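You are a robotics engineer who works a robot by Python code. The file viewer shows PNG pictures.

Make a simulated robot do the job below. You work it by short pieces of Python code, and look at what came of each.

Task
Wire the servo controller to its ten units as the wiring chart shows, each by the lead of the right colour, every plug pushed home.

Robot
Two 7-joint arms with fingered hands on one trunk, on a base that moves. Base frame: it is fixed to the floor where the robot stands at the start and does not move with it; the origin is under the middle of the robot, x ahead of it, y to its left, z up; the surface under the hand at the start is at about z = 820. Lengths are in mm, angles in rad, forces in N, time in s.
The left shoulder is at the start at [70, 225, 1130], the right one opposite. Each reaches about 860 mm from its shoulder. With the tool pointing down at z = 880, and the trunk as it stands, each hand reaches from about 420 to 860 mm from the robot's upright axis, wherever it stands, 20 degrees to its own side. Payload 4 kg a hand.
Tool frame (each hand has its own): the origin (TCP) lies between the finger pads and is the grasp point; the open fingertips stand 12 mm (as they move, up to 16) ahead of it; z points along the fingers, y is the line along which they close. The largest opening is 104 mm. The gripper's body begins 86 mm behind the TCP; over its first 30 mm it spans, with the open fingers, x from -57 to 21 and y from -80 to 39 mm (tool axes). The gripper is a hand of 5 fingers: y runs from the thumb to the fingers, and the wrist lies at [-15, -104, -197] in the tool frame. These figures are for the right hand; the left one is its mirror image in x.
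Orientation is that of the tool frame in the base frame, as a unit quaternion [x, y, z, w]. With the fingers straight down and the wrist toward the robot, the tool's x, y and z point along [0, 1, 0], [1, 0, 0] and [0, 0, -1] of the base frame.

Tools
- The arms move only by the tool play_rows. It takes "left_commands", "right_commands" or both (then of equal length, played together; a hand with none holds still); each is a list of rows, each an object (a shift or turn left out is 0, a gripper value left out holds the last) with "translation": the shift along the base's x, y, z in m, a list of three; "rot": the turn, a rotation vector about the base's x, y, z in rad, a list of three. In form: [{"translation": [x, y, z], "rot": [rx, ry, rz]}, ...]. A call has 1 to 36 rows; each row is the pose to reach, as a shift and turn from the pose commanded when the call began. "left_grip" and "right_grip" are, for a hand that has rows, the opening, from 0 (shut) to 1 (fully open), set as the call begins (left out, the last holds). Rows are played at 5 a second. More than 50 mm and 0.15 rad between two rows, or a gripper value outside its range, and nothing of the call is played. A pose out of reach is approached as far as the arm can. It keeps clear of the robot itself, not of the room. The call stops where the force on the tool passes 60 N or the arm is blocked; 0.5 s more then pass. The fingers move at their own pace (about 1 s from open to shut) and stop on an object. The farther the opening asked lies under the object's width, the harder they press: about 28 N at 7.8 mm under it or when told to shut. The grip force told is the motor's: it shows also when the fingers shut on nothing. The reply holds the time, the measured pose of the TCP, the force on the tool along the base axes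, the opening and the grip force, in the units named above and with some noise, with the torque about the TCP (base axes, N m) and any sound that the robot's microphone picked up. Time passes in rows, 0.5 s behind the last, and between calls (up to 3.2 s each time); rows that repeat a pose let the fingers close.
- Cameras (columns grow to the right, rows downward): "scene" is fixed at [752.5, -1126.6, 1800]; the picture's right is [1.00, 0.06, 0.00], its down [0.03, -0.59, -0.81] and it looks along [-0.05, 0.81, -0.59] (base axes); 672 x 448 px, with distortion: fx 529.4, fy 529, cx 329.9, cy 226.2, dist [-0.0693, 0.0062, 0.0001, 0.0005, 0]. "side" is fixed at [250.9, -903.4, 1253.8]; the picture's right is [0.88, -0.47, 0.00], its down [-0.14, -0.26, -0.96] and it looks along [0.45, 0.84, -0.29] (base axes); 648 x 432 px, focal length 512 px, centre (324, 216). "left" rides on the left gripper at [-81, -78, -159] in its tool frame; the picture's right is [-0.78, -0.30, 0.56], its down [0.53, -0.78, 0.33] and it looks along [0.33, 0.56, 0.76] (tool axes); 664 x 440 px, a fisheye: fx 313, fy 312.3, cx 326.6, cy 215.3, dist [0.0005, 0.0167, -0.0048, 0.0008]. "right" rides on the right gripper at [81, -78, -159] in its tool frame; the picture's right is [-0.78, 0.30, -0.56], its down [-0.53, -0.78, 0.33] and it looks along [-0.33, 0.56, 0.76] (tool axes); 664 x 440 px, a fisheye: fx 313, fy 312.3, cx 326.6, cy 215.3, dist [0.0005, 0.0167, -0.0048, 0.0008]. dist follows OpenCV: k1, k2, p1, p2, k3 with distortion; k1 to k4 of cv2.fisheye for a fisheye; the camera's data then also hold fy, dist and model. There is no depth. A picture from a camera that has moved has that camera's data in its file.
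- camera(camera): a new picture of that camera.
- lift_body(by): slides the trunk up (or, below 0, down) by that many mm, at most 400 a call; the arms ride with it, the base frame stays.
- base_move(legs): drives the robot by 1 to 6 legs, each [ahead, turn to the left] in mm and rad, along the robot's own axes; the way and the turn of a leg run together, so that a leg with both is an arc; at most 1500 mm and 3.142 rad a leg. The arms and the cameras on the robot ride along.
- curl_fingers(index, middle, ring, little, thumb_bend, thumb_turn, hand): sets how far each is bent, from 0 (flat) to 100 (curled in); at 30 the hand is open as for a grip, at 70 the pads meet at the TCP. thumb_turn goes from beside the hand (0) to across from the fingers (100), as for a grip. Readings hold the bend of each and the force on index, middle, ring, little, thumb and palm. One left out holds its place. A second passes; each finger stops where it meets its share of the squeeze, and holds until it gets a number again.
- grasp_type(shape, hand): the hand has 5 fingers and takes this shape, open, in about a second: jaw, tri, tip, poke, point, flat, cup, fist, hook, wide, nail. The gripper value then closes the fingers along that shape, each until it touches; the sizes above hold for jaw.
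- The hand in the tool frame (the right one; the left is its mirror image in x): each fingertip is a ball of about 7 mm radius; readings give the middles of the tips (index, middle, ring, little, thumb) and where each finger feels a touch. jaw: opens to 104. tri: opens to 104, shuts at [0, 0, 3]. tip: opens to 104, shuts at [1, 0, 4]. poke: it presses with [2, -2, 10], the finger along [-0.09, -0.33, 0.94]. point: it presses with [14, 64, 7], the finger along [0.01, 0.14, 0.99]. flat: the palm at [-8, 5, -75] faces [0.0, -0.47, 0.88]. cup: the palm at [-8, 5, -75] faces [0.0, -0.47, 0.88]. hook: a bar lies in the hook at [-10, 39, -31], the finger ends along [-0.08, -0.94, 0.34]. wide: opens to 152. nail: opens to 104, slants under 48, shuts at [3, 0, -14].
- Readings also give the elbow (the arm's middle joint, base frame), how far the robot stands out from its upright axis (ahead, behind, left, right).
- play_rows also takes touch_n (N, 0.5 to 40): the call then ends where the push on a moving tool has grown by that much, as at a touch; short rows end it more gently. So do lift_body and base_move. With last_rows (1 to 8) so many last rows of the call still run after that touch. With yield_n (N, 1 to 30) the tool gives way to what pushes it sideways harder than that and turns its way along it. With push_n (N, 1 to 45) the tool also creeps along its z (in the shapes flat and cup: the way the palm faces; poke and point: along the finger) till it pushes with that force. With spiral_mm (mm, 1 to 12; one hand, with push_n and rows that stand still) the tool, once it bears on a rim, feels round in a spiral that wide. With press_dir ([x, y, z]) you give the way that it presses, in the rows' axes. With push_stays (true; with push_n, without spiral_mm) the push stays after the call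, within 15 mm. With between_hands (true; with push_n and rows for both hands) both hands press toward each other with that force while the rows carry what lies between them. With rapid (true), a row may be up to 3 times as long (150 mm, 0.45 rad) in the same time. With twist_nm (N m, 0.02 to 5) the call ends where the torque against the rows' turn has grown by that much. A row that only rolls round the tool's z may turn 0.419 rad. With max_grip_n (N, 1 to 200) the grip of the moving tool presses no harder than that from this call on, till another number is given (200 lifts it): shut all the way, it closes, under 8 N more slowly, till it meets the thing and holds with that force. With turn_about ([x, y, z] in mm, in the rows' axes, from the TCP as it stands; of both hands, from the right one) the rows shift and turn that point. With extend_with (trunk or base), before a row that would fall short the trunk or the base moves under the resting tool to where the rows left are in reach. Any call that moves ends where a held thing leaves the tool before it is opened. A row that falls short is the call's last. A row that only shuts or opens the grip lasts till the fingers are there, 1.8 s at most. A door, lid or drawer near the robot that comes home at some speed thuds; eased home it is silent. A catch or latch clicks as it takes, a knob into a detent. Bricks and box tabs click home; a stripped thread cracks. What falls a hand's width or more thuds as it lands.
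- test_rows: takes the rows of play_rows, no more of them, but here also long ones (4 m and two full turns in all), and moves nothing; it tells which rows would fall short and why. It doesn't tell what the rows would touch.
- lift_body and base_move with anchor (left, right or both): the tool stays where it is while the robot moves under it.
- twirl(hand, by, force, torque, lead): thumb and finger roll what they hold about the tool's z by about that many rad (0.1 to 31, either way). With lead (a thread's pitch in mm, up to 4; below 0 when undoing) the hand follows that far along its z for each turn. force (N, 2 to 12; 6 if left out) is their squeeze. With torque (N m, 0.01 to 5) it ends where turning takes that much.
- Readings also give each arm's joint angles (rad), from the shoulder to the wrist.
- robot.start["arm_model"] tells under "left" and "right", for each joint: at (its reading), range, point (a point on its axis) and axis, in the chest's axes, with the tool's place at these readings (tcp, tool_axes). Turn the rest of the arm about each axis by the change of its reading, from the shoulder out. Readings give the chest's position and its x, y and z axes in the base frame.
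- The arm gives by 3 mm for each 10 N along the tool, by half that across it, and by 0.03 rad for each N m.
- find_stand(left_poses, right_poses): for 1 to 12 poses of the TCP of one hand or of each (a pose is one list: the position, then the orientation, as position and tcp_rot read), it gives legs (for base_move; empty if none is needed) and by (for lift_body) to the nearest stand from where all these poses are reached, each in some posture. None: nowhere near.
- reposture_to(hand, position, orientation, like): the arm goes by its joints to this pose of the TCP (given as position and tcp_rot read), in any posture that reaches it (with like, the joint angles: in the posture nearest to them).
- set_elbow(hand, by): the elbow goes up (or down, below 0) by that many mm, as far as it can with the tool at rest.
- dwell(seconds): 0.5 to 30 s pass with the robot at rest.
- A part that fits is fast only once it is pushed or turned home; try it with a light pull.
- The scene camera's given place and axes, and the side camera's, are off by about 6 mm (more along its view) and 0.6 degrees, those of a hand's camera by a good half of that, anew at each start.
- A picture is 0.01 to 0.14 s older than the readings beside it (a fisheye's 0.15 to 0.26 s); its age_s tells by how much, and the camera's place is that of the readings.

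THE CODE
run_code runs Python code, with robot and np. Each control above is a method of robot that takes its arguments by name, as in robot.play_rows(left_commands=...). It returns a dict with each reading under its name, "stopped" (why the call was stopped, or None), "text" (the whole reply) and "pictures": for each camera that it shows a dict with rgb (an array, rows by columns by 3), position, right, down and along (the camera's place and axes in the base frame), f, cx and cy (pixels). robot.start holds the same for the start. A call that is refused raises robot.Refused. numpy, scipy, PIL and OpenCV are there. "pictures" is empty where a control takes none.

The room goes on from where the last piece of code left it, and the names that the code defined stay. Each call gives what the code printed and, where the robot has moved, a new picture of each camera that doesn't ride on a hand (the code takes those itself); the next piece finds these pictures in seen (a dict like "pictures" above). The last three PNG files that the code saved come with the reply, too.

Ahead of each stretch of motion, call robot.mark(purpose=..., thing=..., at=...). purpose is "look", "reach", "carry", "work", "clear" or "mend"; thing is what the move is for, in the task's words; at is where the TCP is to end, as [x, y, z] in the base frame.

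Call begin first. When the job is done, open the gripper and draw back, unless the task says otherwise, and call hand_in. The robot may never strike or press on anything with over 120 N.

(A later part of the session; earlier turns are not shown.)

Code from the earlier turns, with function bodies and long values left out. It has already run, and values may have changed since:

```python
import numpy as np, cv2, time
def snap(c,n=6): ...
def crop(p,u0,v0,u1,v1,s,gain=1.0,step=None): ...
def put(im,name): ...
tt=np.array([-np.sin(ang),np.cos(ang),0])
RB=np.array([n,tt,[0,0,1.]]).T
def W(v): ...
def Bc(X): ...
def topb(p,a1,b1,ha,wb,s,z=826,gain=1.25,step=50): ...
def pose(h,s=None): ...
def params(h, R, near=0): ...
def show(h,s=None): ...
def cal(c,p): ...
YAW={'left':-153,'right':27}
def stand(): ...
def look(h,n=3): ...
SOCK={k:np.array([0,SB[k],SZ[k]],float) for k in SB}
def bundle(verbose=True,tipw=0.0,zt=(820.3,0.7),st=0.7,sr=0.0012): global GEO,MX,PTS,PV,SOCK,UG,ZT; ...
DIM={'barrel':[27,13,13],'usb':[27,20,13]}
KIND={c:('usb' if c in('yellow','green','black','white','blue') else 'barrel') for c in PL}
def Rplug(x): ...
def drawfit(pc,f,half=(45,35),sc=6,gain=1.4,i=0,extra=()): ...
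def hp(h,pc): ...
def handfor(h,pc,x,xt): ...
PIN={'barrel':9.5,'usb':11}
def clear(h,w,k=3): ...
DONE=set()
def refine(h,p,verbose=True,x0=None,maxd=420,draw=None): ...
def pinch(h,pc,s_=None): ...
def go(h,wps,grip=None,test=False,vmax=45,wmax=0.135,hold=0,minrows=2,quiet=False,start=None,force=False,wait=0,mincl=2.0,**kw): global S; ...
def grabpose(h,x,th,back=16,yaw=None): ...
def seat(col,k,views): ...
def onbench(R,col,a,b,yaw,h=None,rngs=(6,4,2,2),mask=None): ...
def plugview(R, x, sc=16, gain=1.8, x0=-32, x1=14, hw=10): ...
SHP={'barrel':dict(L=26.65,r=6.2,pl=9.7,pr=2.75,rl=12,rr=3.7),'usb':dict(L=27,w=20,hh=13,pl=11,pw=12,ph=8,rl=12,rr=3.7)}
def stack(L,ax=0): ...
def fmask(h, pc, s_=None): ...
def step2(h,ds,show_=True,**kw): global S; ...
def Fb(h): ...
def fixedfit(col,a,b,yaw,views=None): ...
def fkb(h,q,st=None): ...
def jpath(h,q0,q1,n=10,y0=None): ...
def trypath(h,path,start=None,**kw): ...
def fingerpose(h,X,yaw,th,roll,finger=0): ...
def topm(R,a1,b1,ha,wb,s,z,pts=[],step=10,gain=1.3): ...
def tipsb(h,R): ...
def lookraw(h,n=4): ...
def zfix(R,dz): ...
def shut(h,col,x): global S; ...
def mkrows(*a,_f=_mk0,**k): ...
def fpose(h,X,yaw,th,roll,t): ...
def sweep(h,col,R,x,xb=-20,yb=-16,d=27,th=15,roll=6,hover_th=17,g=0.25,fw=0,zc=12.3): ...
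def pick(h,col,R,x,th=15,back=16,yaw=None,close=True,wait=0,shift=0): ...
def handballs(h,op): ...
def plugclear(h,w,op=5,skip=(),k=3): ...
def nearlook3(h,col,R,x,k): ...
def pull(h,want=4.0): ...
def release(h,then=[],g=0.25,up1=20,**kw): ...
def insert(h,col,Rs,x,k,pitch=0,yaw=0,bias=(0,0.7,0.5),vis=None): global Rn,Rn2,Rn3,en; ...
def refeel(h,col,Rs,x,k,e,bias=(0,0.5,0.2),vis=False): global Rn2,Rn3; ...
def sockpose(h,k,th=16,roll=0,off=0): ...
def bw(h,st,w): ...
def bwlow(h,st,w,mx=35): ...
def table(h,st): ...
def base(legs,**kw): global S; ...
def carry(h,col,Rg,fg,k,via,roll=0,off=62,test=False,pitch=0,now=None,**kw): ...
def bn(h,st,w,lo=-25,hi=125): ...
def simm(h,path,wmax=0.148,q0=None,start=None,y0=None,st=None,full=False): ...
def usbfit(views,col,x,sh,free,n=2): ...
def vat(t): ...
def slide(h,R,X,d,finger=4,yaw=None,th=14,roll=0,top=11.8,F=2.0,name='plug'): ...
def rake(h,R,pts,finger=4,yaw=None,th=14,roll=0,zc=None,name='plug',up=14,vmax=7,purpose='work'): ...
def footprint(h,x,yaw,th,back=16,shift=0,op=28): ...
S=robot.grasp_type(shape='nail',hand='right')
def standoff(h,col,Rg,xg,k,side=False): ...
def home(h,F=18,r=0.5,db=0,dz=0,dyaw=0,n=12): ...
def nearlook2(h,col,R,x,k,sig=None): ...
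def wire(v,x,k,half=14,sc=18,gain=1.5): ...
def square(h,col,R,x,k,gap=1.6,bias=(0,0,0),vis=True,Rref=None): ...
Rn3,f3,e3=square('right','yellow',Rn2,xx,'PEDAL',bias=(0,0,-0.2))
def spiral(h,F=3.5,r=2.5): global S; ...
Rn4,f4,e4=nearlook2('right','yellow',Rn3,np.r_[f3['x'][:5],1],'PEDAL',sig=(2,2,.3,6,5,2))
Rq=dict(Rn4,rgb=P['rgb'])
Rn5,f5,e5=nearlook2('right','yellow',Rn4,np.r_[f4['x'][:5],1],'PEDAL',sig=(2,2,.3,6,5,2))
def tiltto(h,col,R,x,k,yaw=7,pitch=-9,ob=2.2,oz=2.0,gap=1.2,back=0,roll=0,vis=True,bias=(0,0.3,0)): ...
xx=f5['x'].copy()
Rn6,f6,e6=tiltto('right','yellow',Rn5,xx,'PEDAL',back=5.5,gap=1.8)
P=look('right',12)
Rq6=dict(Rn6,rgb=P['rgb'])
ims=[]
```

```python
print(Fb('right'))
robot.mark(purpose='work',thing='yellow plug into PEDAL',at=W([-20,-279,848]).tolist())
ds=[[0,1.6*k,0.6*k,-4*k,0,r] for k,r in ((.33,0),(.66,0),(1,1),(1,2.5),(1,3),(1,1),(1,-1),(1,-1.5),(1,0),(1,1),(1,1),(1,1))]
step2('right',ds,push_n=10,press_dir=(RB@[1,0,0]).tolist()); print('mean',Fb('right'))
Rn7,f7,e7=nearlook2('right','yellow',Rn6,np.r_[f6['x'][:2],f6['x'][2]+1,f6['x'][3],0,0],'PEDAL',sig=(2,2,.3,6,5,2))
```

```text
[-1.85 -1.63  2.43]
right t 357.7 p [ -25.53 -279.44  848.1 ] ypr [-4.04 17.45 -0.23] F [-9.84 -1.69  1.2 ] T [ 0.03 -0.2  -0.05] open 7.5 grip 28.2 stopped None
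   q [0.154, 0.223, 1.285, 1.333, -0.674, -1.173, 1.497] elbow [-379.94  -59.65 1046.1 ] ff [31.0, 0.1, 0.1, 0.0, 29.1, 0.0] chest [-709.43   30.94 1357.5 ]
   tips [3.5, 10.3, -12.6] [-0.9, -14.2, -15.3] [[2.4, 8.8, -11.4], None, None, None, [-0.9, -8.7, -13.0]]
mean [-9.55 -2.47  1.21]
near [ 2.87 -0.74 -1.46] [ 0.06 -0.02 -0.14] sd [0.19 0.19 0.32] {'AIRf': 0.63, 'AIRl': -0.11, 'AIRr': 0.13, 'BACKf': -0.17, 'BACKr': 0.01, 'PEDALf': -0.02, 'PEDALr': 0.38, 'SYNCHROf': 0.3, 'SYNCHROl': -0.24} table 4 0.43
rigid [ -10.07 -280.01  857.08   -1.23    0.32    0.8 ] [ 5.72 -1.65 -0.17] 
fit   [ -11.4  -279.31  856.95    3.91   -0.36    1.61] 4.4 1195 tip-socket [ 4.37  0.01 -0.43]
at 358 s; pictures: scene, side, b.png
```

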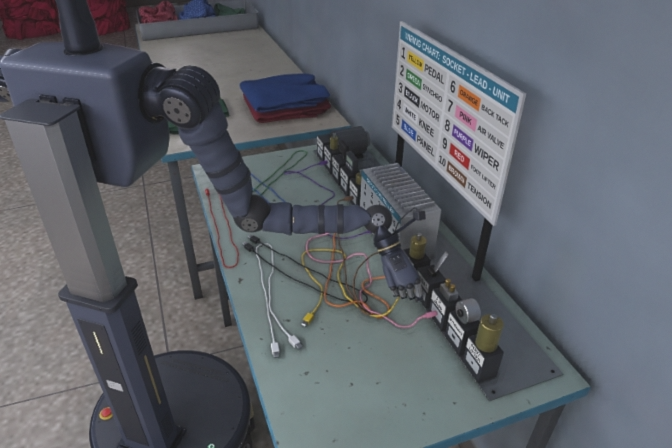

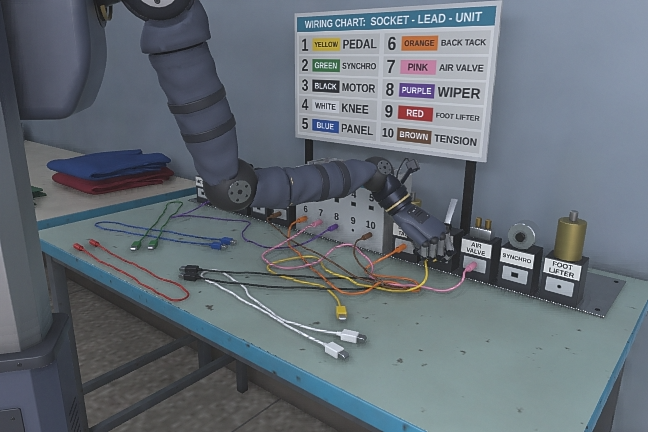

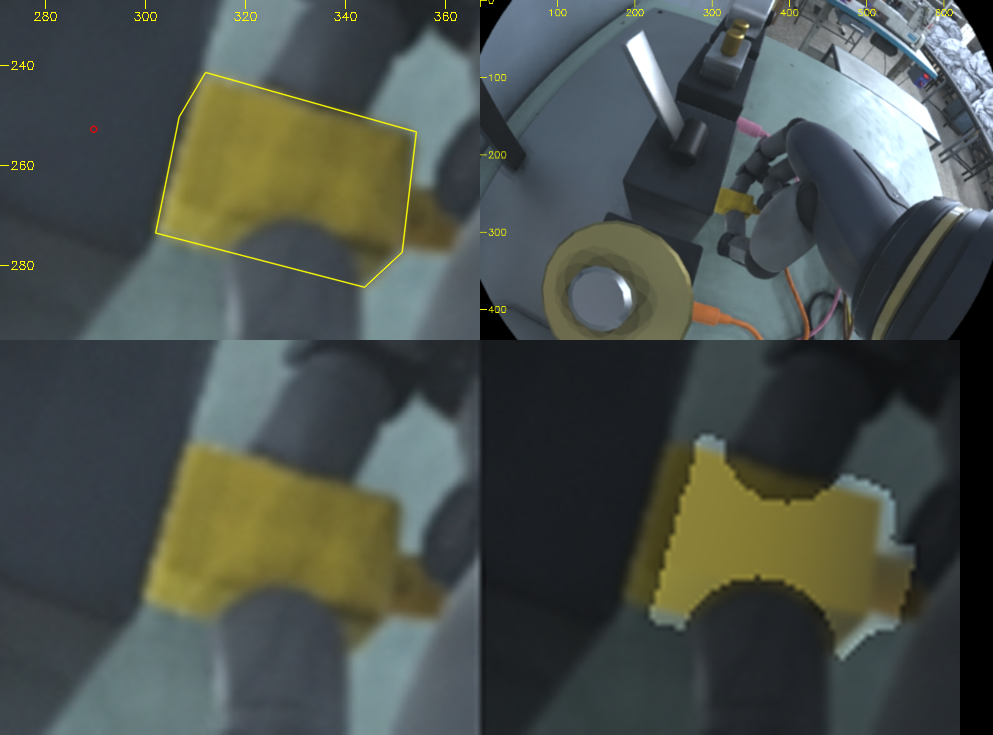

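```python
import inspect
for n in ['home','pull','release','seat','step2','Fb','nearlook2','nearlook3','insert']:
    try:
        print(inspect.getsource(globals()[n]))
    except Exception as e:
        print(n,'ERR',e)
```

```text
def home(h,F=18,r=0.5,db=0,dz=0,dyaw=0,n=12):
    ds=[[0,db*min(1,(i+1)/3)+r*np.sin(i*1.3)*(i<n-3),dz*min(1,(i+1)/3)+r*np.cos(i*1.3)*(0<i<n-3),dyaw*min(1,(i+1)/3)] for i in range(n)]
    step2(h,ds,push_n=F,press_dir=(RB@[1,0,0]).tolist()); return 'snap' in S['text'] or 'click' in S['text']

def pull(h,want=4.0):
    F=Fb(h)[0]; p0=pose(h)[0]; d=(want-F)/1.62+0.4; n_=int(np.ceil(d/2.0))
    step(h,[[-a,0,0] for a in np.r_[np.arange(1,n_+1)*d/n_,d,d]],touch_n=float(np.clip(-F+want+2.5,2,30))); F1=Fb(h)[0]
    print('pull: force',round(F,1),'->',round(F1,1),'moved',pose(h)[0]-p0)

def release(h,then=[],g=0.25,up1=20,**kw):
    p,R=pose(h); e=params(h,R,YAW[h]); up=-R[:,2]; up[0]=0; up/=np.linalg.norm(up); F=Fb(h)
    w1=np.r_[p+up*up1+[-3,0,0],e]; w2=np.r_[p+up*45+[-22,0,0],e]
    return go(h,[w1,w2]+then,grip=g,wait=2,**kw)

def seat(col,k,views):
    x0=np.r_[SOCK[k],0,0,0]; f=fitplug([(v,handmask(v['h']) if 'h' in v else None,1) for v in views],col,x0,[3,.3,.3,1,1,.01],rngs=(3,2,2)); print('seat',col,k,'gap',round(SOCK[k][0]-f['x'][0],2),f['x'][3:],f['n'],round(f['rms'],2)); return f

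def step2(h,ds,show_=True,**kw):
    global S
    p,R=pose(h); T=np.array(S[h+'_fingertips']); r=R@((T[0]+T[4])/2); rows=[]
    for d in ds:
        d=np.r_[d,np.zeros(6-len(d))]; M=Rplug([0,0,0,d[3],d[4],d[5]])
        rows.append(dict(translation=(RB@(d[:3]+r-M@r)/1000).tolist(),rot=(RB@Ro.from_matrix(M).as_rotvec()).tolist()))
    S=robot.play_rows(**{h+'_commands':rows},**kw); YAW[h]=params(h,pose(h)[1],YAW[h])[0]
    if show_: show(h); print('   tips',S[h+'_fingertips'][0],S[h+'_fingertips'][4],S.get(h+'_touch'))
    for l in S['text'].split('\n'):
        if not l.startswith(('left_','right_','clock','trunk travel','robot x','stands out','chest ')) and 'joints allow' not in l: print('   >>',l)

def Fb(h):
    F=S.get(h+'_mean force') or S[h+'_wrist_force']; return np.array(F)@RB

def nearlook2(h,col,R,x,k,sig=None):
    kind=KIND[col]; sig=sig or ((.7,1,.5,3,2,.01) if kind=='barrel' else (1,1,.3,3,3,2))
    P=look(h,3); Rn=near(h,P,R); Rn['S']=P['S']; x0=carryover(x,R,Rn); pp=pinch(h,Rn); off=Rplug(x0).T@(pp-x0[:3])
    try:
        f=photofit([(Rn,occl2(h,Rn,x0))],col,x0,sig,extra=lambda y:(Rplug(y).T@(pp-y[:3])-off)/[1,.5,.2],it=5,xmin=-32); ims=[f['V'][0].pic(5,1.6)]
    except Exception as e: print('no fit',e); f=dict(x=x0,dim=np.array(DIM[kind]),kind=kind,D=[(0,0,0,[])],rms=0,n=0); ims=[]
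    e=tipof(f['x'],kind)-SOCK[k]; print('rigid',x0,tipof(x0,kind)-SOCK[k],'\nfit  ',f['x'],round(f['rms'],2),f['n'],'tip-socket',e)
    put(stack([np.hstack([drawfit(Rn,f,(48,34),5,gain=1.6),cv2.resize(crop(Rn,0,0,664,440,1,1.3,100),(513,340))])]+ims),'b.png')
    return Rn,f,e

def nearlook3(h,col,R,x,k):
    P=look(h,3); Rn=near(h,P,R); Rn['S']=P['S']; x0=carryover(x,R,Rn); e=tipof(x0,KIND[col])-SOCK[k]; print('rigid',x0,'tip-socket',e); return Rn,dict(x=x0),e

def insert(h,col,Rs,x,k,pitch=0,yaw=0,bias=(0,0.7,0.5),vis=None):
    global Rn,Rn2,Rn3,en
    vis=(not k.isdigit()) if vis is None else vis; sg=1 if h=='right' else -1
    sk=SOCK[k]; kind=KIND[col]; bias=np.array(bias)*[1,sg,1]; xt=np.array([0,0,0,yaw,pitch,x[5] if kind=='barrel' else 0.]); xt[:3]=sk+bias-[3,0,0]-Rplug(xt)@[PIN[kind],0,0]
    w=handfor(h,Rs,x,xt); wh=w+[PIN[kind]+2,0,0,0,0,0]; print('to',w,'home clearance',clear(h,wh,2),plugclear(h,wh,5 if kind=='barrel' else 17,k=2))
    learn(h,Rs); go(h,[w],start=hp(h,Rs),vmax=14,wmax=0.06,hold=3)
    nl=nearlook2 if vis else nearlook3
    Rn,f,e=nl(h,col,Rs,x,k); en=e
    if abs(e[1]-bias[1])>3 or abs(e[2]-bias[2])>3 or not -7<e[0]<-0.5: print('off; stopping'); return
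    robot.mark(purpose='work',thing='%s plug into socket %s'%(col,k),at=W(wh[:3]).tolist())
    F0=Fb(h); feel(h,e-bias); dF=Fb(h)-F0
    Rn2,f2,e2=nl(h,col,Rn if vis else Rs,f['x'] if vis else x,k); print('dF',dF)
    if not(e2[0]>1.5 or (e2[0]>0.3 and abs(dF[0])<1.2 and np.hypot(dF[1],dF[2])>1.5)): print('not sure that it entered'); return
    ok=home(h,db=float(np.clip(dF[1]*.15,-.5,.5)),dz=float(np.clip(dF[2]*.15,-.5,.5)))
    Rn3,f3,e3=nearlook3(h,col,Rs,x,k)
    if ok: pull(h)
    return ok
at 358 s; pictures: none, as the robot has not moved
```

```python
h='right'
robot.mark(purpose='work',thing='yellow plug into socket PEDAL',at=W(pose(h)[0]+[7,0,0]).tolist())
ok=home(h,F=19,r=0.3,db=-0.6,dz=0.2,dyaw=-1.5,n=12); print(ok)
Rn8,f8,e8=nearlook2(h,'yellow',Rn7,f7['x'],'PEDAL',sig=(4,1,.3,3,3,2))
```

```text
right t 360.3 p [ -18.52 -279.81  847.1 ] ypr [-5.54 17.1  -0.06] F [-18.63  -0.89   0.5 ] T [ 0.03 -0.29 -0.06] open 7.5 grip 28.1 stopped None
   q [0.176, 0.253, 1.281, 1.283, -0.696, -1.182, 1.524] elbow [-371.54  -59.85 1046.1 ] ff [30.2, 0.0, 0.0, 0.1, 29.8, 0.1] chest [-712.21   31.03 1356.  ]
   tips [3.5, 10.3, -12.6] [-2.0, -11.8, -15.8] [[2.3, 7.2, -11.6], None, None, None, [-1.2, -9.4, -12.3]]
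   >> heard: snap
True
Traceback (most recent call last):
  File "code176", line 7, in nearlook2
    P=look(h,3); Rn=near(h,P,R); Rn['S']=P['S']; x0=carryover(x,R,Rn); pp=pinch(h,Rn); off=Rplug(x0).T@(pp-x0[:3])
                    ~~~~^^^^^^^
  File "code68", line 28, in near
    cv_=[camR(q)@(W(X+N_*o)-q['position']) for t,X,N_,o,sg,st in M]; TM=tablematch(h,Ra,q,max(rng,2.5)) if usetab else []
                                                                        ~~~~~~~~~~^^^^^^^^^^^^^^^^^^^^^
  File "code68", line 11, in tablematch
    A_,ma=tablewarp(h,qa,a1,b1,ha,wb,sc); B_,mb=tablewarp(h,qb,a1,b1,ha,wb,sc); hw=14; r=int(rng*sc)+1
          ~~~~~~~~~^^^^^^^^^^^^^^^^^^^^^
  File "code68", line 3, in tablewarp
    z=ZT+2; g=warp(q,W([a1,b1,z]),-tt,-n,wb,ha,sc).mean(2)
                                      ^^
TypeError: bad operand type for unary -: 'str'
at 360 s; pictures: scene, side
```

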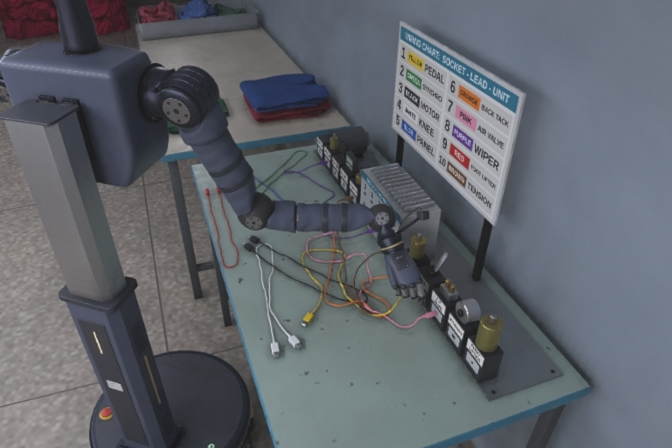

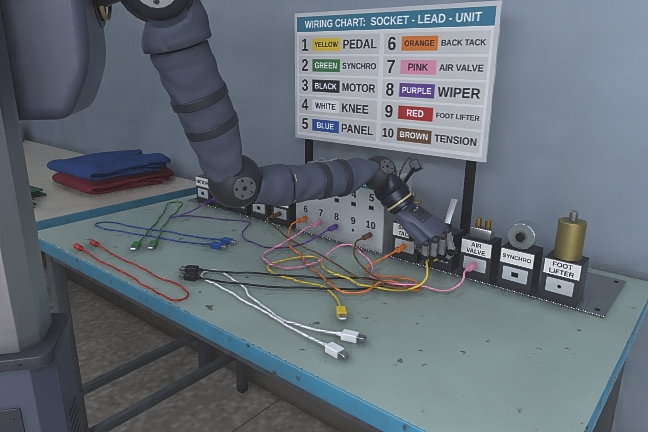

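```python
print(RB,tt); n=RB[:,0].copy()
Rn8,f8,e8=nearlook2(h,'yellow',Rn7,f7['x'],'PEDAL',sig=(4,1,.3,3,3,2))
pull(h)
```

```text
[[ 0.92 -0.39  0.  ]
 [ 0.39  0.92  0.  ]
 [ 0.    0.    1.  ]] [-0.39  0.92  0.  ]
near [ 1.57 -1.25 -1.8 ] [-0.02 -0.09 -0.06] sd [0.23 0.23 0.27] {'AIRf': 0.06, 'AIRl': -0.09, 'AIRr': 0.22, 'BACKr': -0.29, 'PEDALf': 0.03, 'PEDALr': 0.41, 'SYNCHROf': -0.0, 'SYNCHROl': -0.07} table 12 0.2
rigid [  -5.51 -279.75  856.12    2.69   -0.64    1.87] [10.27 -0.66 -1.31] 
fit   [  -6.96 -278.82  856.19    5.35    0.08    3.53] 3.73 699 tip-socket [ 8.79  0.77 -1.11]
right t 362.3 p [ -20.23 -276.69  846.1 ] ypr [-4.95 17.35 -0.07] F [ 3.09 -1.42  1.2 ] T [ 0.03 -0.   -0.01] open 7.1 grip 27.6 stopped None
   q [0.166, 0.232, 1.286, 1.321, -0.686, -1.18, 1.511] elbow [-374.28  -56.3  1046.6 ] ff [31.1, 0.0, 0.0, 0.1, 29.0, 0.1] chest [-707.64   31.05 1356.4 ]
   tips [3.5, 10.3, -12.6] [1.1, -14.1, -14.2] [[1.9, 7.7, -11.0], None, None, None, [0.6, -9.3, -11.9]]
pull: force -18.0 -> 3.0 moved [-1.72  3.12 -1.  ]
at 362 s; pictures: scene, side, b.png
```

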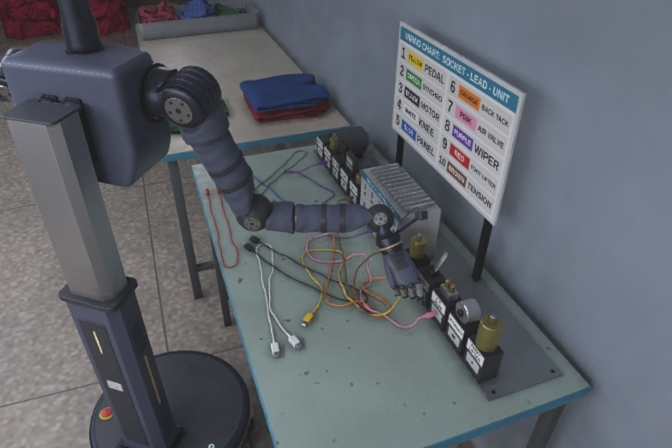

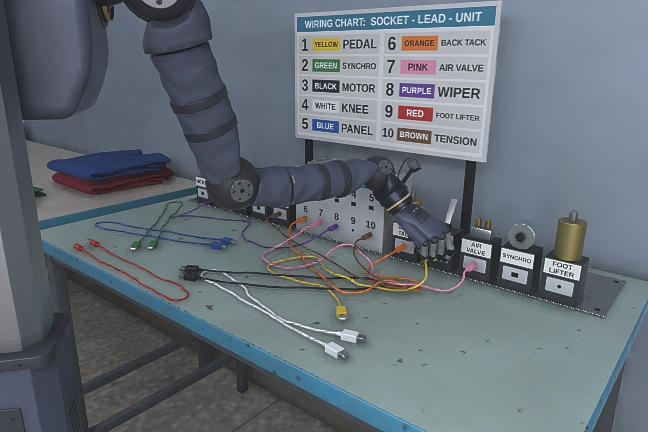

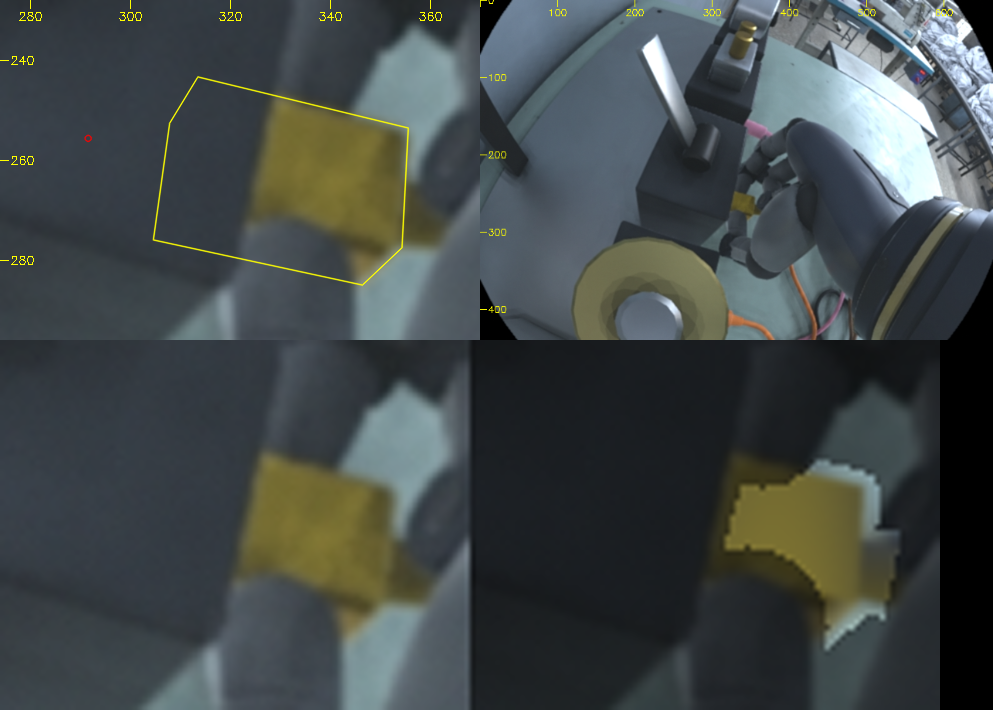

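```python
DONE.add('PEDAL')
sc_=cal('scene',snap('scene',8)); sd_=cal('side',snap('side',8))
put(topb(sc_,20,600,500,1200,1.25,gain=1.5),'a.png')
put(topb(sd_,20,600,500,1200,1.25,gain=1.3),'b.png')
fr1=fixedfit('red',-402,438,87); fr2=fixedfit('red',-439,441,87)
```

```text
red [-401.19  438.99  825.57   85.76] 0.56 24
red [-439.16  441.09  825.57   87.2 ] 0.29 24
at 362 s; pictures: a.png, b.png
```

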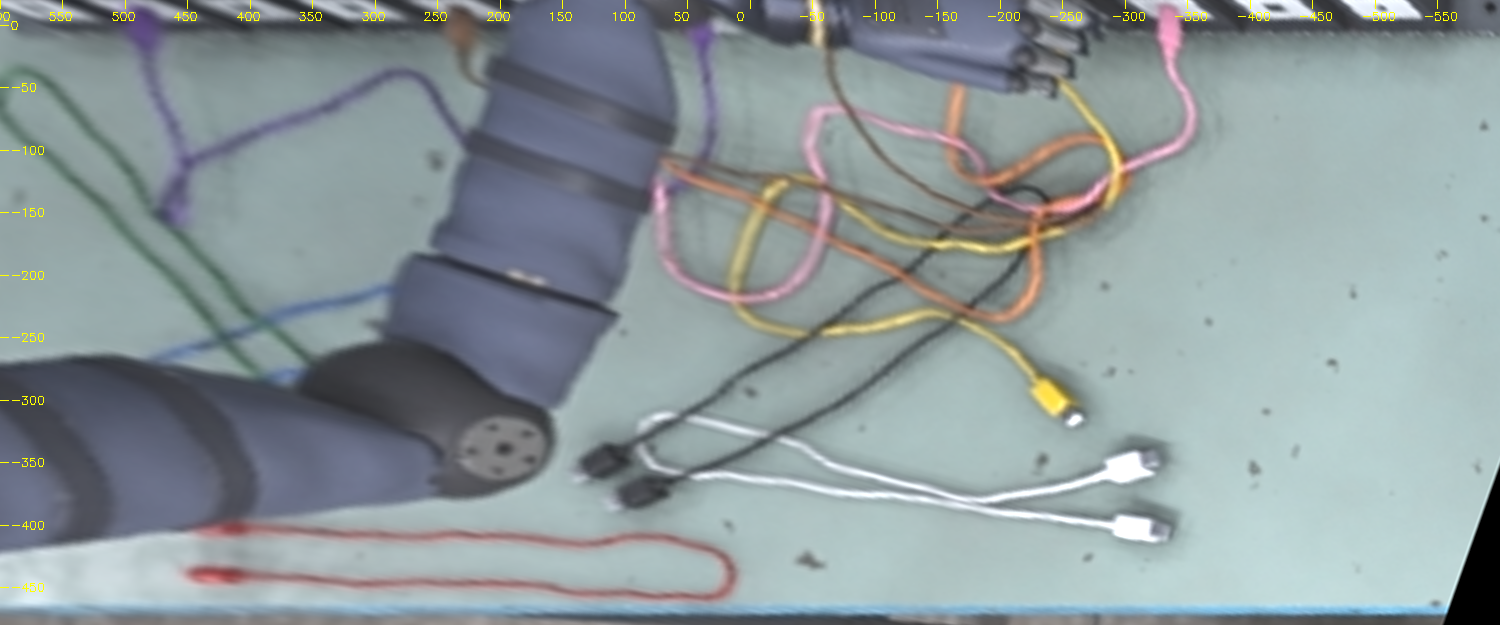

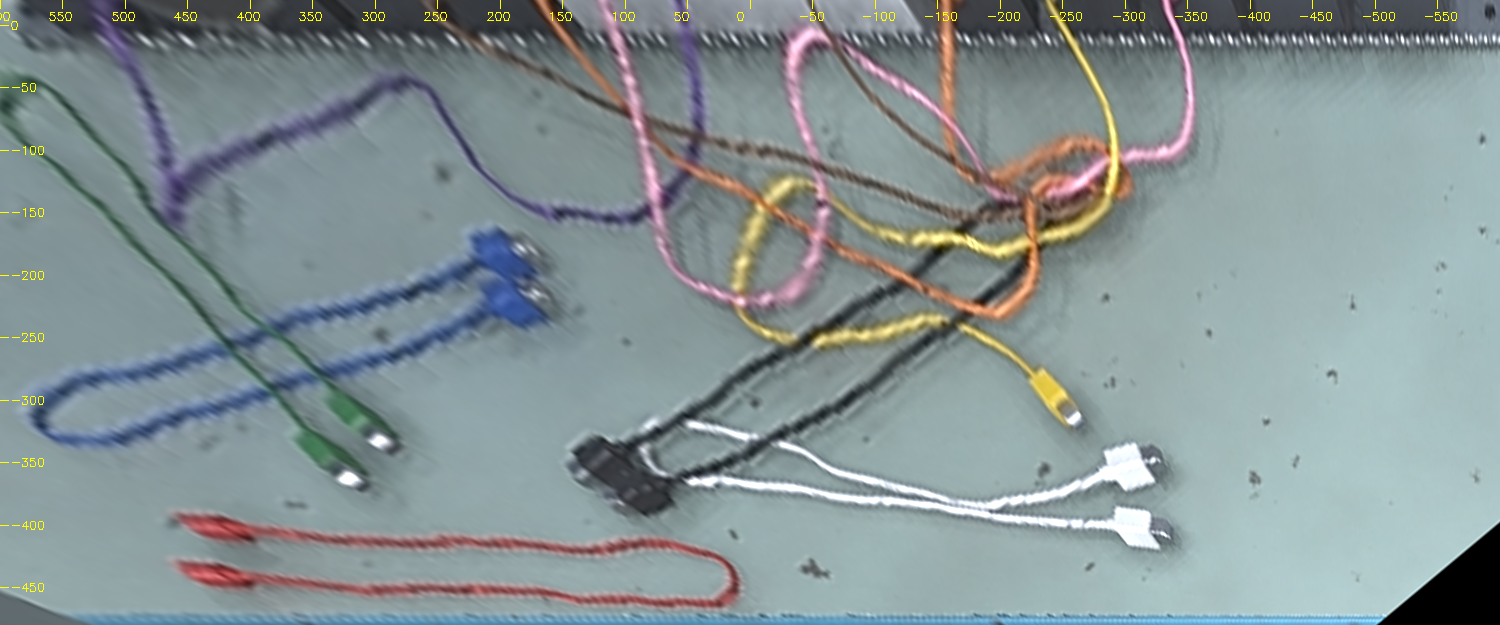

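```python
h='right'
robot.mark(purpose='clear',thing='yellow plug in PEDAL',at=W([-125,-235,925]).tolist())
release(h,then=[[-125,-235,925,3,17,0]],g=0.29,hold=1)
P=look(h,4); R1=refine(h,P); R1['h']=h; R1['S']=P['S']
f=seat('yellow','PEDAL',[R1]); put(stack([drawfit(R1,f,(48,34),7,gain=1.6),crop(R1,0,0,664,440,1,1.3,100)],1),'a.png')
xr=fr1['x']; 
hov=np.r_[fpose(h,[-420,xr[1]-17,ZT+9.5+30],86,15,0,[4,36,2])]
print(hov); o=simm(h,[[-270,120,945,45,17,0],hov],full=True)
```

```text
right t 365.3 p [-127.2  -237.17  926.3 ] ypr [ 2.44 17.16 -0.22] F [-0.03  0.45 -0.9 ] T [-0.03  0.    0.03] open 30.1 grip 0.0 stopped None
   q [-0.019, -0.07, 1.234, 1.981, -0.522, -1.419, 1.271] elbow [-486.29  -45.6  1027.  ] ff [0.0, 0.0, 0.1, 0.0, 0.1, 0.1] chest [-708.73   31.29 1355.7 ]
refine n 301 ['5', '9', 'AIR', 'BACK', 'FOOT', 'PEDAL', 'SYNCHRO', 'ctrl'] [ 1.72 -0.55 -1.3 ] [ 0.09 -0.05  0.03] sd [0.29 0.25 0.23] med 0.19 bias [0.09 0.1 ]
seat yellow PEDAL gap 0.62 [-0.16 -0.01 -0.  ] 38 0.17
[-456.22  420.13  859.77   86.     15.      0.  ]
19 margins [0.81 0.   1.36 0.2  1.78 0.55 1.3 ] min|q6| 1.36 max q2 -0.1 err 19 end [ 0.01 -0.4  -0.52  1.38 -1.   -1.37  1.7 ] clr (127.8, 'tipT', 'BACK')
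    [-0.02 -0.1   1.2   2.02 -0.53 -1.42  1.26] 0 1026
    [-0.06 -0.36  0.96  2.24 -0.64 -1.38  1.2 ] 0 1041
    [-0.28 -0.4   0.44  2.31 -0.8  -1.43  1.37] 7 1056
    [-0.34 -0.4   0.02  2.24 -0.98 -1.46  1.45] 1 1063
    [-0.28 -0.4  -0.25  2.01 -1.07 -1.45  1.52] 1 1061
    [-0.14 -0.4  -0.42  1.66 -1.06 -1.4   1.61] 4 1056
    [ 0.01 -0.4  -0.52  1.38 -1.   -1.37  1.7 ] 4 1056
at 365 s; pictures: scene, side, a.png
```

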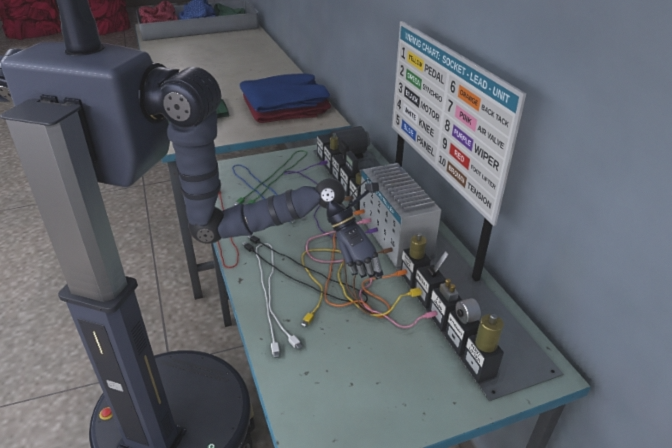

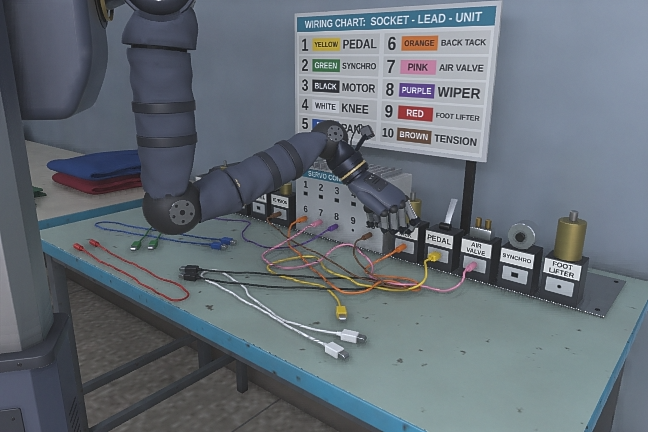

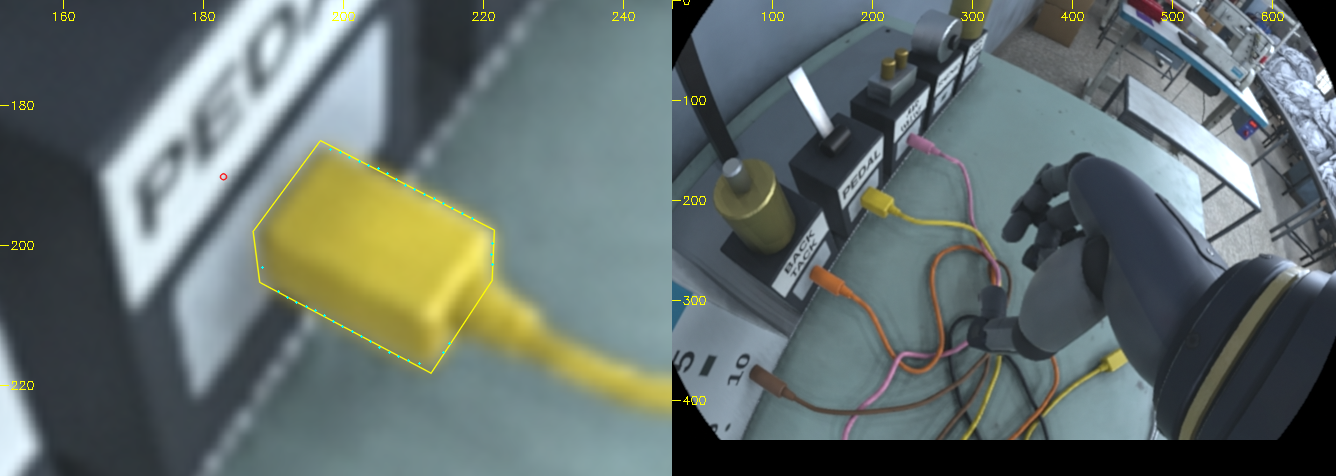

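```python
for via in ([[-200,120,945,35,17,0]],[[-170,60,945,25,17,0],[-290,330,920,65,16,0]],[[-200,120,965,50,17,-10]]):
    o=simm(h,via+[hov]); go(h,via+[hov],test=True)
print(bn(h,stand(),hov), bn(h,stand(),sockpose(h,'9',16,11)))
```

```text
20 margins [1.05 0.   1.36 0.35 1.81 0.5  1.3 ] min|q6| 1.37 max q2 -0.09 err 12 end [ 0.01 -0.4  -0.52  1.38 -1.   -1.37  1.7 ] clr (121.0, 'thIP', 'ctrl')
20 every row is in reach
right fingertips at the last pose, as now bent (base frame): [[276.0, 361.0, 873.0], [257.0, 334.0, 904.0], [260.0, 317.0, 907.0], [263.0, 305.0, 911.0], [233.0, 346.0, 875.0]] [(378, 0.42), (366, 0.38), (354, 0.31), (345, 0.26), (339, 0.24), (337, 0.18), (338, 0.17), (342, 0.18), (349, 0.17), (359, 0.18), (371, 0.19), (385, 0.17), (400, 0.14), (417, 0.15), (436, 0.18), (456, 0.18), (477, 0.23), (497, 0.26), (512, 0.28), (519, 0.3)]
clearance ((121.0, 'thIP', 'ctrl'), 1)
20 margins [1.15 0.   1.37 0.38 1.84 0.5  1.3 ] min|q6| 1.37 max q2 -0.09 err 12 end [ 0.01 -0.4  -0.52  1.38 -1.   -1.37  1.7 ] clr (120.7, 'thIP', 'ctrl')
20 every row is in reach
right fingertips at the last pose, as now bent (base frame): [[276.0, 361.0, 873.0], [257.0, 334.0, 904.0], [260.0, 317.0, 907.0], [263.0, 305.0, 911.0], [233.0, 346.0, 875.0]] [(378, 0.41), (367, 0.37), (356, 0.31), (348, 0.23), (343, 0.2), (343, 0.18), (347, 0.17), (355, 0.19), (365, 0.18), (378, 0.16), (392, 0.13), (407, 0.15), (423, 0.18), (438, 0.22), (453, 0.22), (469, 0.26), (486, 0.26), (502, 0.29), (513, 0.3), (519, 0.3)]
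clearance ((120.7, 'thIP', 'ctrl'), 1)
20 margins [0.96 0.   1.37 0.29 1.74 0.59 1.31] min|q6| 1.28 max q2 -0.09 err 8 end [ 0.01 -0.4  -0.52  1.38 -1.   -1.37  1.7 ] clr (120.1, 'idxPIP', 'ctrl')
20 every row is in reach
right fingertips at the last pose, as now bent (base frame): [[276.0, 361.0, 873.0], [257.0, 334.0, 904.0], [260.0, 317.0, 907.0], [263.0, 305.0, 911.0], [233.0, 346.0, 875.0]] [(376, 0.41), (361, 0.37), (344, 0.36), (332, 0.32), (323, 0.3), (319, 0.28), (318, 0.27), (322, 0.27), (329, 0.24), (339, 0.24), (352, 0.25), (367, 0.24), (384, 0.23), (404, 0.23), (425, 0.21), (447, 0.23), (471, 0.23), (495, 0.27), (511, 0.28), (519, 0.3)]
clearance ((120.1, 'idxPIP', 'ctrl'), 3)
0.3 0.51
at 365 s; pictures: scene, side
```

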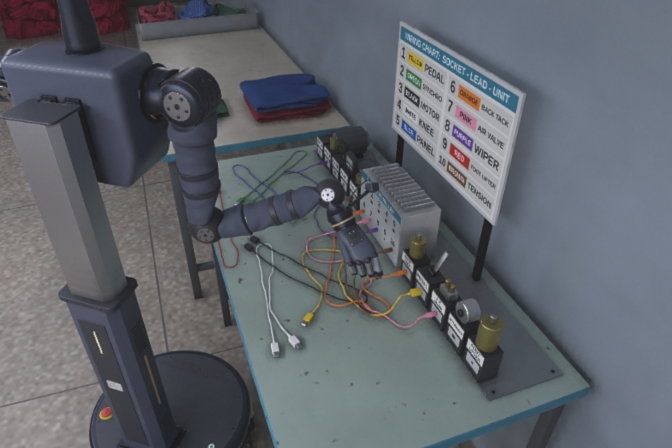

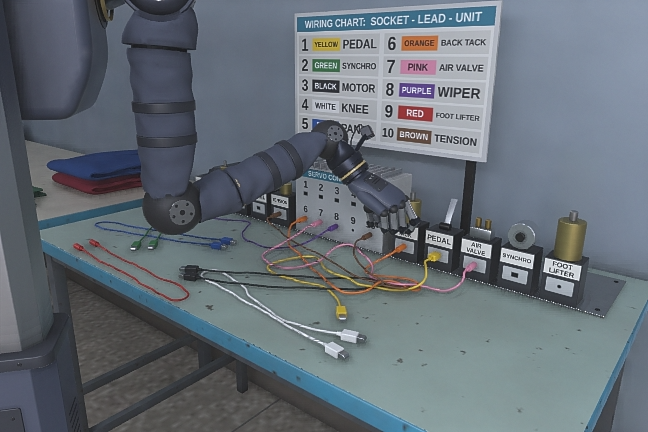

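```python
robot.mark(purpose='reach',thing='red plug',at=W(hov[:3]-[0,0,30]).tolist())
go(h,[[-200,120,965,50,17,-8],hov],grip=0.6,hold=3,wmax=0.145)
print(S['right_fingertips'])
R=zfix(lookraw(h),-2.3)
fa=onbench(R,'red',*fr1['x'][[0,1,3]],mask=fmask(h,R),rngs=(8,5,3,2)); fb=onbench(R,'red',*fr2['x'][[0,1,3]],mask=fmask(h,R),rngs=(8,5,3,2))
put(stack([np.hstack([drawfit(R,fa,(60,40),4,gain=1.5),drawfit(R,fb,(60,40),4,gain=1.5)]),np.hstack([topm(R,-350,500,140,140,3,ZT+6),cv2.resize(crop(R,0,0,664,440,1,1.3,100),(634,420))])]),'a.png')
```

```text
right t 369.9 p [-454.48  418.55  859.4 ] ypr [86.   14.7   0.18] F [-0.12  0.49 -0.4 ] T [0.03 0.02 0.03] open 62.1 grip 0.0 stopped None
   q [0.38, -0.058, -1.096, 1.375, -0.368, -1.712, 2.105] elbow [-437.36   79.2  1055.5 ] ff [0.1, 0.0, 0.0, 0.0, 0.0, 0.1] chest [-708.99   31.19 1355.8 ]
[[0.3, 38.1, -3.5], [-8.5, -3.7, -48.3], [-24.9, -6.6, -54.8], [-35.8, -8.0, -61.9], [-0.3, -39.2, -3.6]]
red [-403.55  438.47  825.57   87.52] 0.26 44
red [-441.65  439.91  825.57   87.56] 0.15 50
at 370 s; pictures: scene, side, a.png
```

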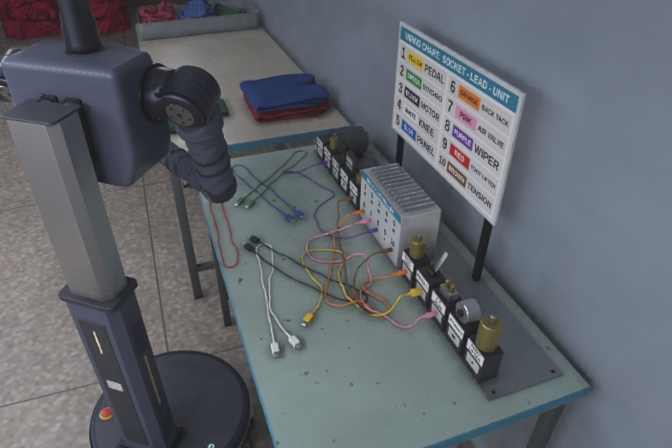

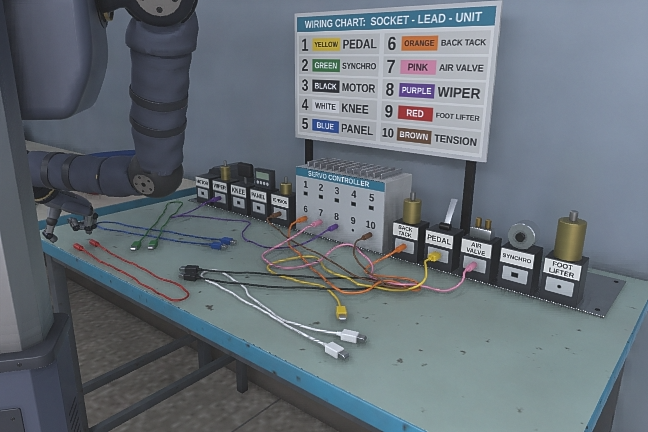

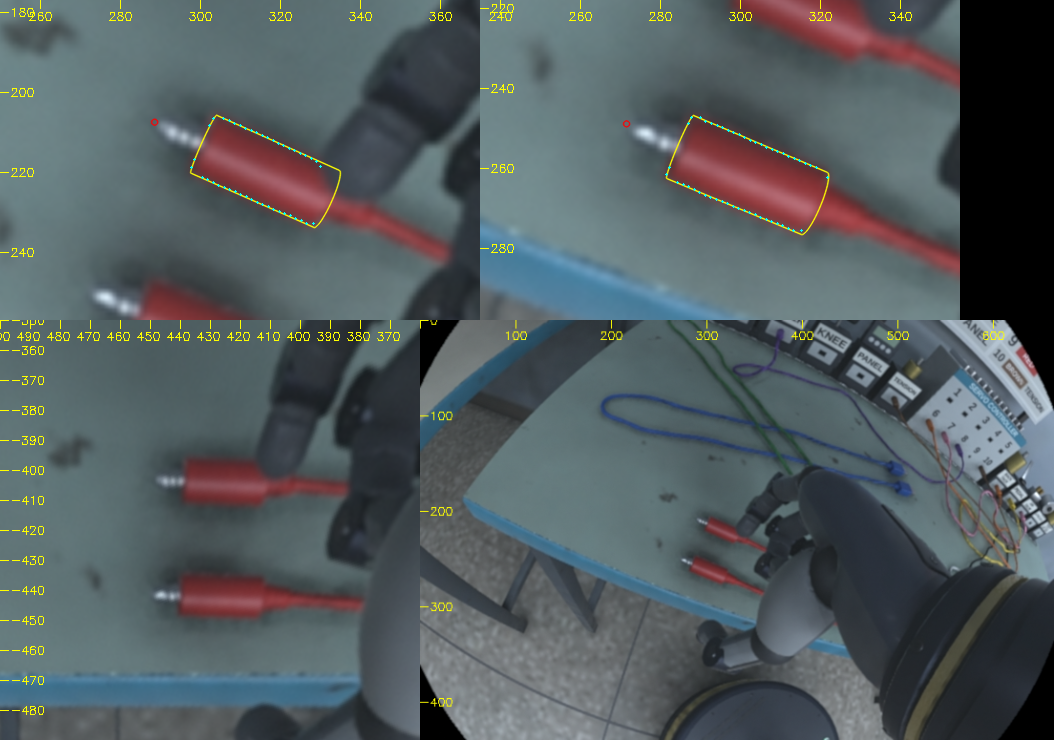

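```python
def sweepback(h,col,R,x,xb=-20,yb=20,d=31,th=15,hover_th=17,g=0.25,op=0.9,zc=11.5):
    # pushes the plug to the right with the back of the upright index
    Rp=Rplug(x); g0=x[:3]+Rp@[xb,yb,0]; g0[2]=ZT+zc-(R['dx'][2]!=0)*2.0; t=[0,op*52+6.6,2.5]
    wa=fpose(h,g0,x[3],th,0,t); dv=Rp@[0,-d,0]
    robot.mark(purpose='work',thing='push the %s plug clear of its neighbour'%col,at=W(wa[:3]+dv).tolist())
    go(h,[wa+[0,0,24,0,0,0],wa+[0,0,12,0,0,0],wa],start=hp(h,R),vmax=9,touch_n=4,quiet=True,grip=op)
    print('tip',S[h+'_fingertips'][0],pose(h)[0],wa)
    if S['stopped']: show(h); print(S.get(h+'_touch')); raise RuntimeError('touched on the way down')
    p,Rt=pose(h); e=params(h,Rt,YAW[h]); go(h,[np.r_[p+dv,e]],vmax=8,quiet=True); show(h)
    xn=np.array(x,float); xn[:3]+=Rp@[0,yb-d-7.3-DIM[KIND[col]][1]/2,0]; w=grabpose(h,xn,hover_th,16); p=pose(h)[0]
    robot.mark(purpose='reach',thing=col+' plug',at=W(w[:3]).tolist())
    go(h,[np.r_[p+[0,0,14],e],w+[0,0,36,0,0,0]*np.array([1,1,1,1,1,1])-np.r_[Rp@[0,-22,0],0,0,0],w+[0,0,28,0,0,0]],grip=g,hold=3,vmax=16,wait=0)
    R=zfix(lookraw(h),-2.3); f=onbench(R,col,*xn[[0,1,3]],mask=fmask(h,R),rngs=(12,8,5,3,2))
    put(stack([drawfit(R,f,(60,40),5,gain=1.5),topm(R,xn[0]+60,xn[1]+60,140,120,3,ZT+6)],1),'a.png'); return R,f
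print(grabpose(h,fa['x'],17,16), fpose(h,[-423,418,ZT+9.5],87,15,0,[0,53.4,2.5]))
```

```text
[-402.98  423.81  813.93   87.52   17.      0.  ] [-476.36  420.15  831.29   87.     15.      0.  ]
at 370 s; pictures: none, as the robot has not moved
```

```python
def sweepback(h,col,R,x,xb=-20,yb=20,d=31,th=15,hover_th=17,g=0.25,op=0.9,zc=11.5):
    # pushes the plug to the right with the back of the upright index
    Rp=Rplug(x); g0=x[:3]+Rp@[xb,yb,0]; g0[2]=ZT+zc-(R['dx'][2]!=0)*2.0; t=[0,op*52+6.6,2.5]
    wa=fpose(h,g0,x[3],th,0,t); dv=Rp@[0,-d,0]
    robot.mark(purpose='work',thing='push the %s plug clear of its neighbour'%col,at=W(wa[:3]+dv).tolist())
    go(h,[wa+[0,0,24,0,0,0],wa+[0,0,12,0,0,0],wa],start=hp(h,R),vmax=9,touch_n=4,quiet=True,grip=op)
    print('tip',S[h+'_fingertips'][0],pose(h)[0],wa)
    if S['stopped']: show(h); print(S.get(h+'_touch')); raise RuntimeError('touched on the way down')
    p,Rt=pose(h); e=params(h,Rt,YAW[h]); go(h,[np.r_[p+dv,e]],vmax=8,quiet=True); show(h)
    xn=np.array(x,float); xn[:3]+=Rp@[0,yb-d-7.3-DIM[KIND[col]][1]/2,0]; w=grabpose(h,xn,hover_th,16); p=pose(h)[0]
    robot.mark(purpose='reach',thing=col+' plug',at=W(w[:3]).tolist())
    go(h,[np.r_[p+[0,0,13],e],w+[0,0,29,0,0,0]],grip=g,hold=3,vmax=16)
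    R=zfix(lookraw(h),-2.3); f=onbench(R,col,*xn[[0,1,3]],mask=fmask(h,R),rngs=(12,8,5,3,2))
    put(stack([drawfit(R,f,(60,40),5,gain=1.5),topm(R,xn[0]+60,xn[1]+60,140,120,3,ZT+6)],1),'a.png'); return R,f
R,f=sweepback(h,'red',R,fa['x'],xb=-21,yb=19,d=30)
```

```text
tip [-0.1, 54.0, 4.2] [-476.05  421.72  832.3 ] [-476.82  419.97  831.29   87.52   15.      0.  ]
right t 373.6 p [-447.48  419.92  833.9 ] ypr [87.71 14.94 -0.  ] F [-0.12  0.49 -0.1 ] T [ 0.01 -0.03  0.  ] open 92.8 grip 0.1 stopped None
   q [0.545, 0.019, -1.354, 1.309, -0.115, -1.663, 2.309] elbow [-392.28  103.53 1074.7 ] ff [0.0, 0.0, 0.1, 0.0, 0.0, 0.1] chest [-708.86   31.24 1356.  ]
right t 376.0 p [-378.24  421.07  842.3 ] ypr [87.72 17.13 -0.32] F [ 0.22  0.01 -0.7 ] T [ 0.02  0.02 -0.01] open 25.6 grip 0.1 stopped None
   q [0.586, 0.159, -1.307, 1.375, -0.082, -1.58, 2.269] elbow [-348.02   83.66 1086.1 ] ff [0.0, 0.0, 0.0, 0.0, 0.1, 0.0] chest [-708.34   32.21 1357.  ]
red [-384.13  436.07  825.57   82.45] 0.17 36
at 376 s; pictures: scene, side, a.png
```

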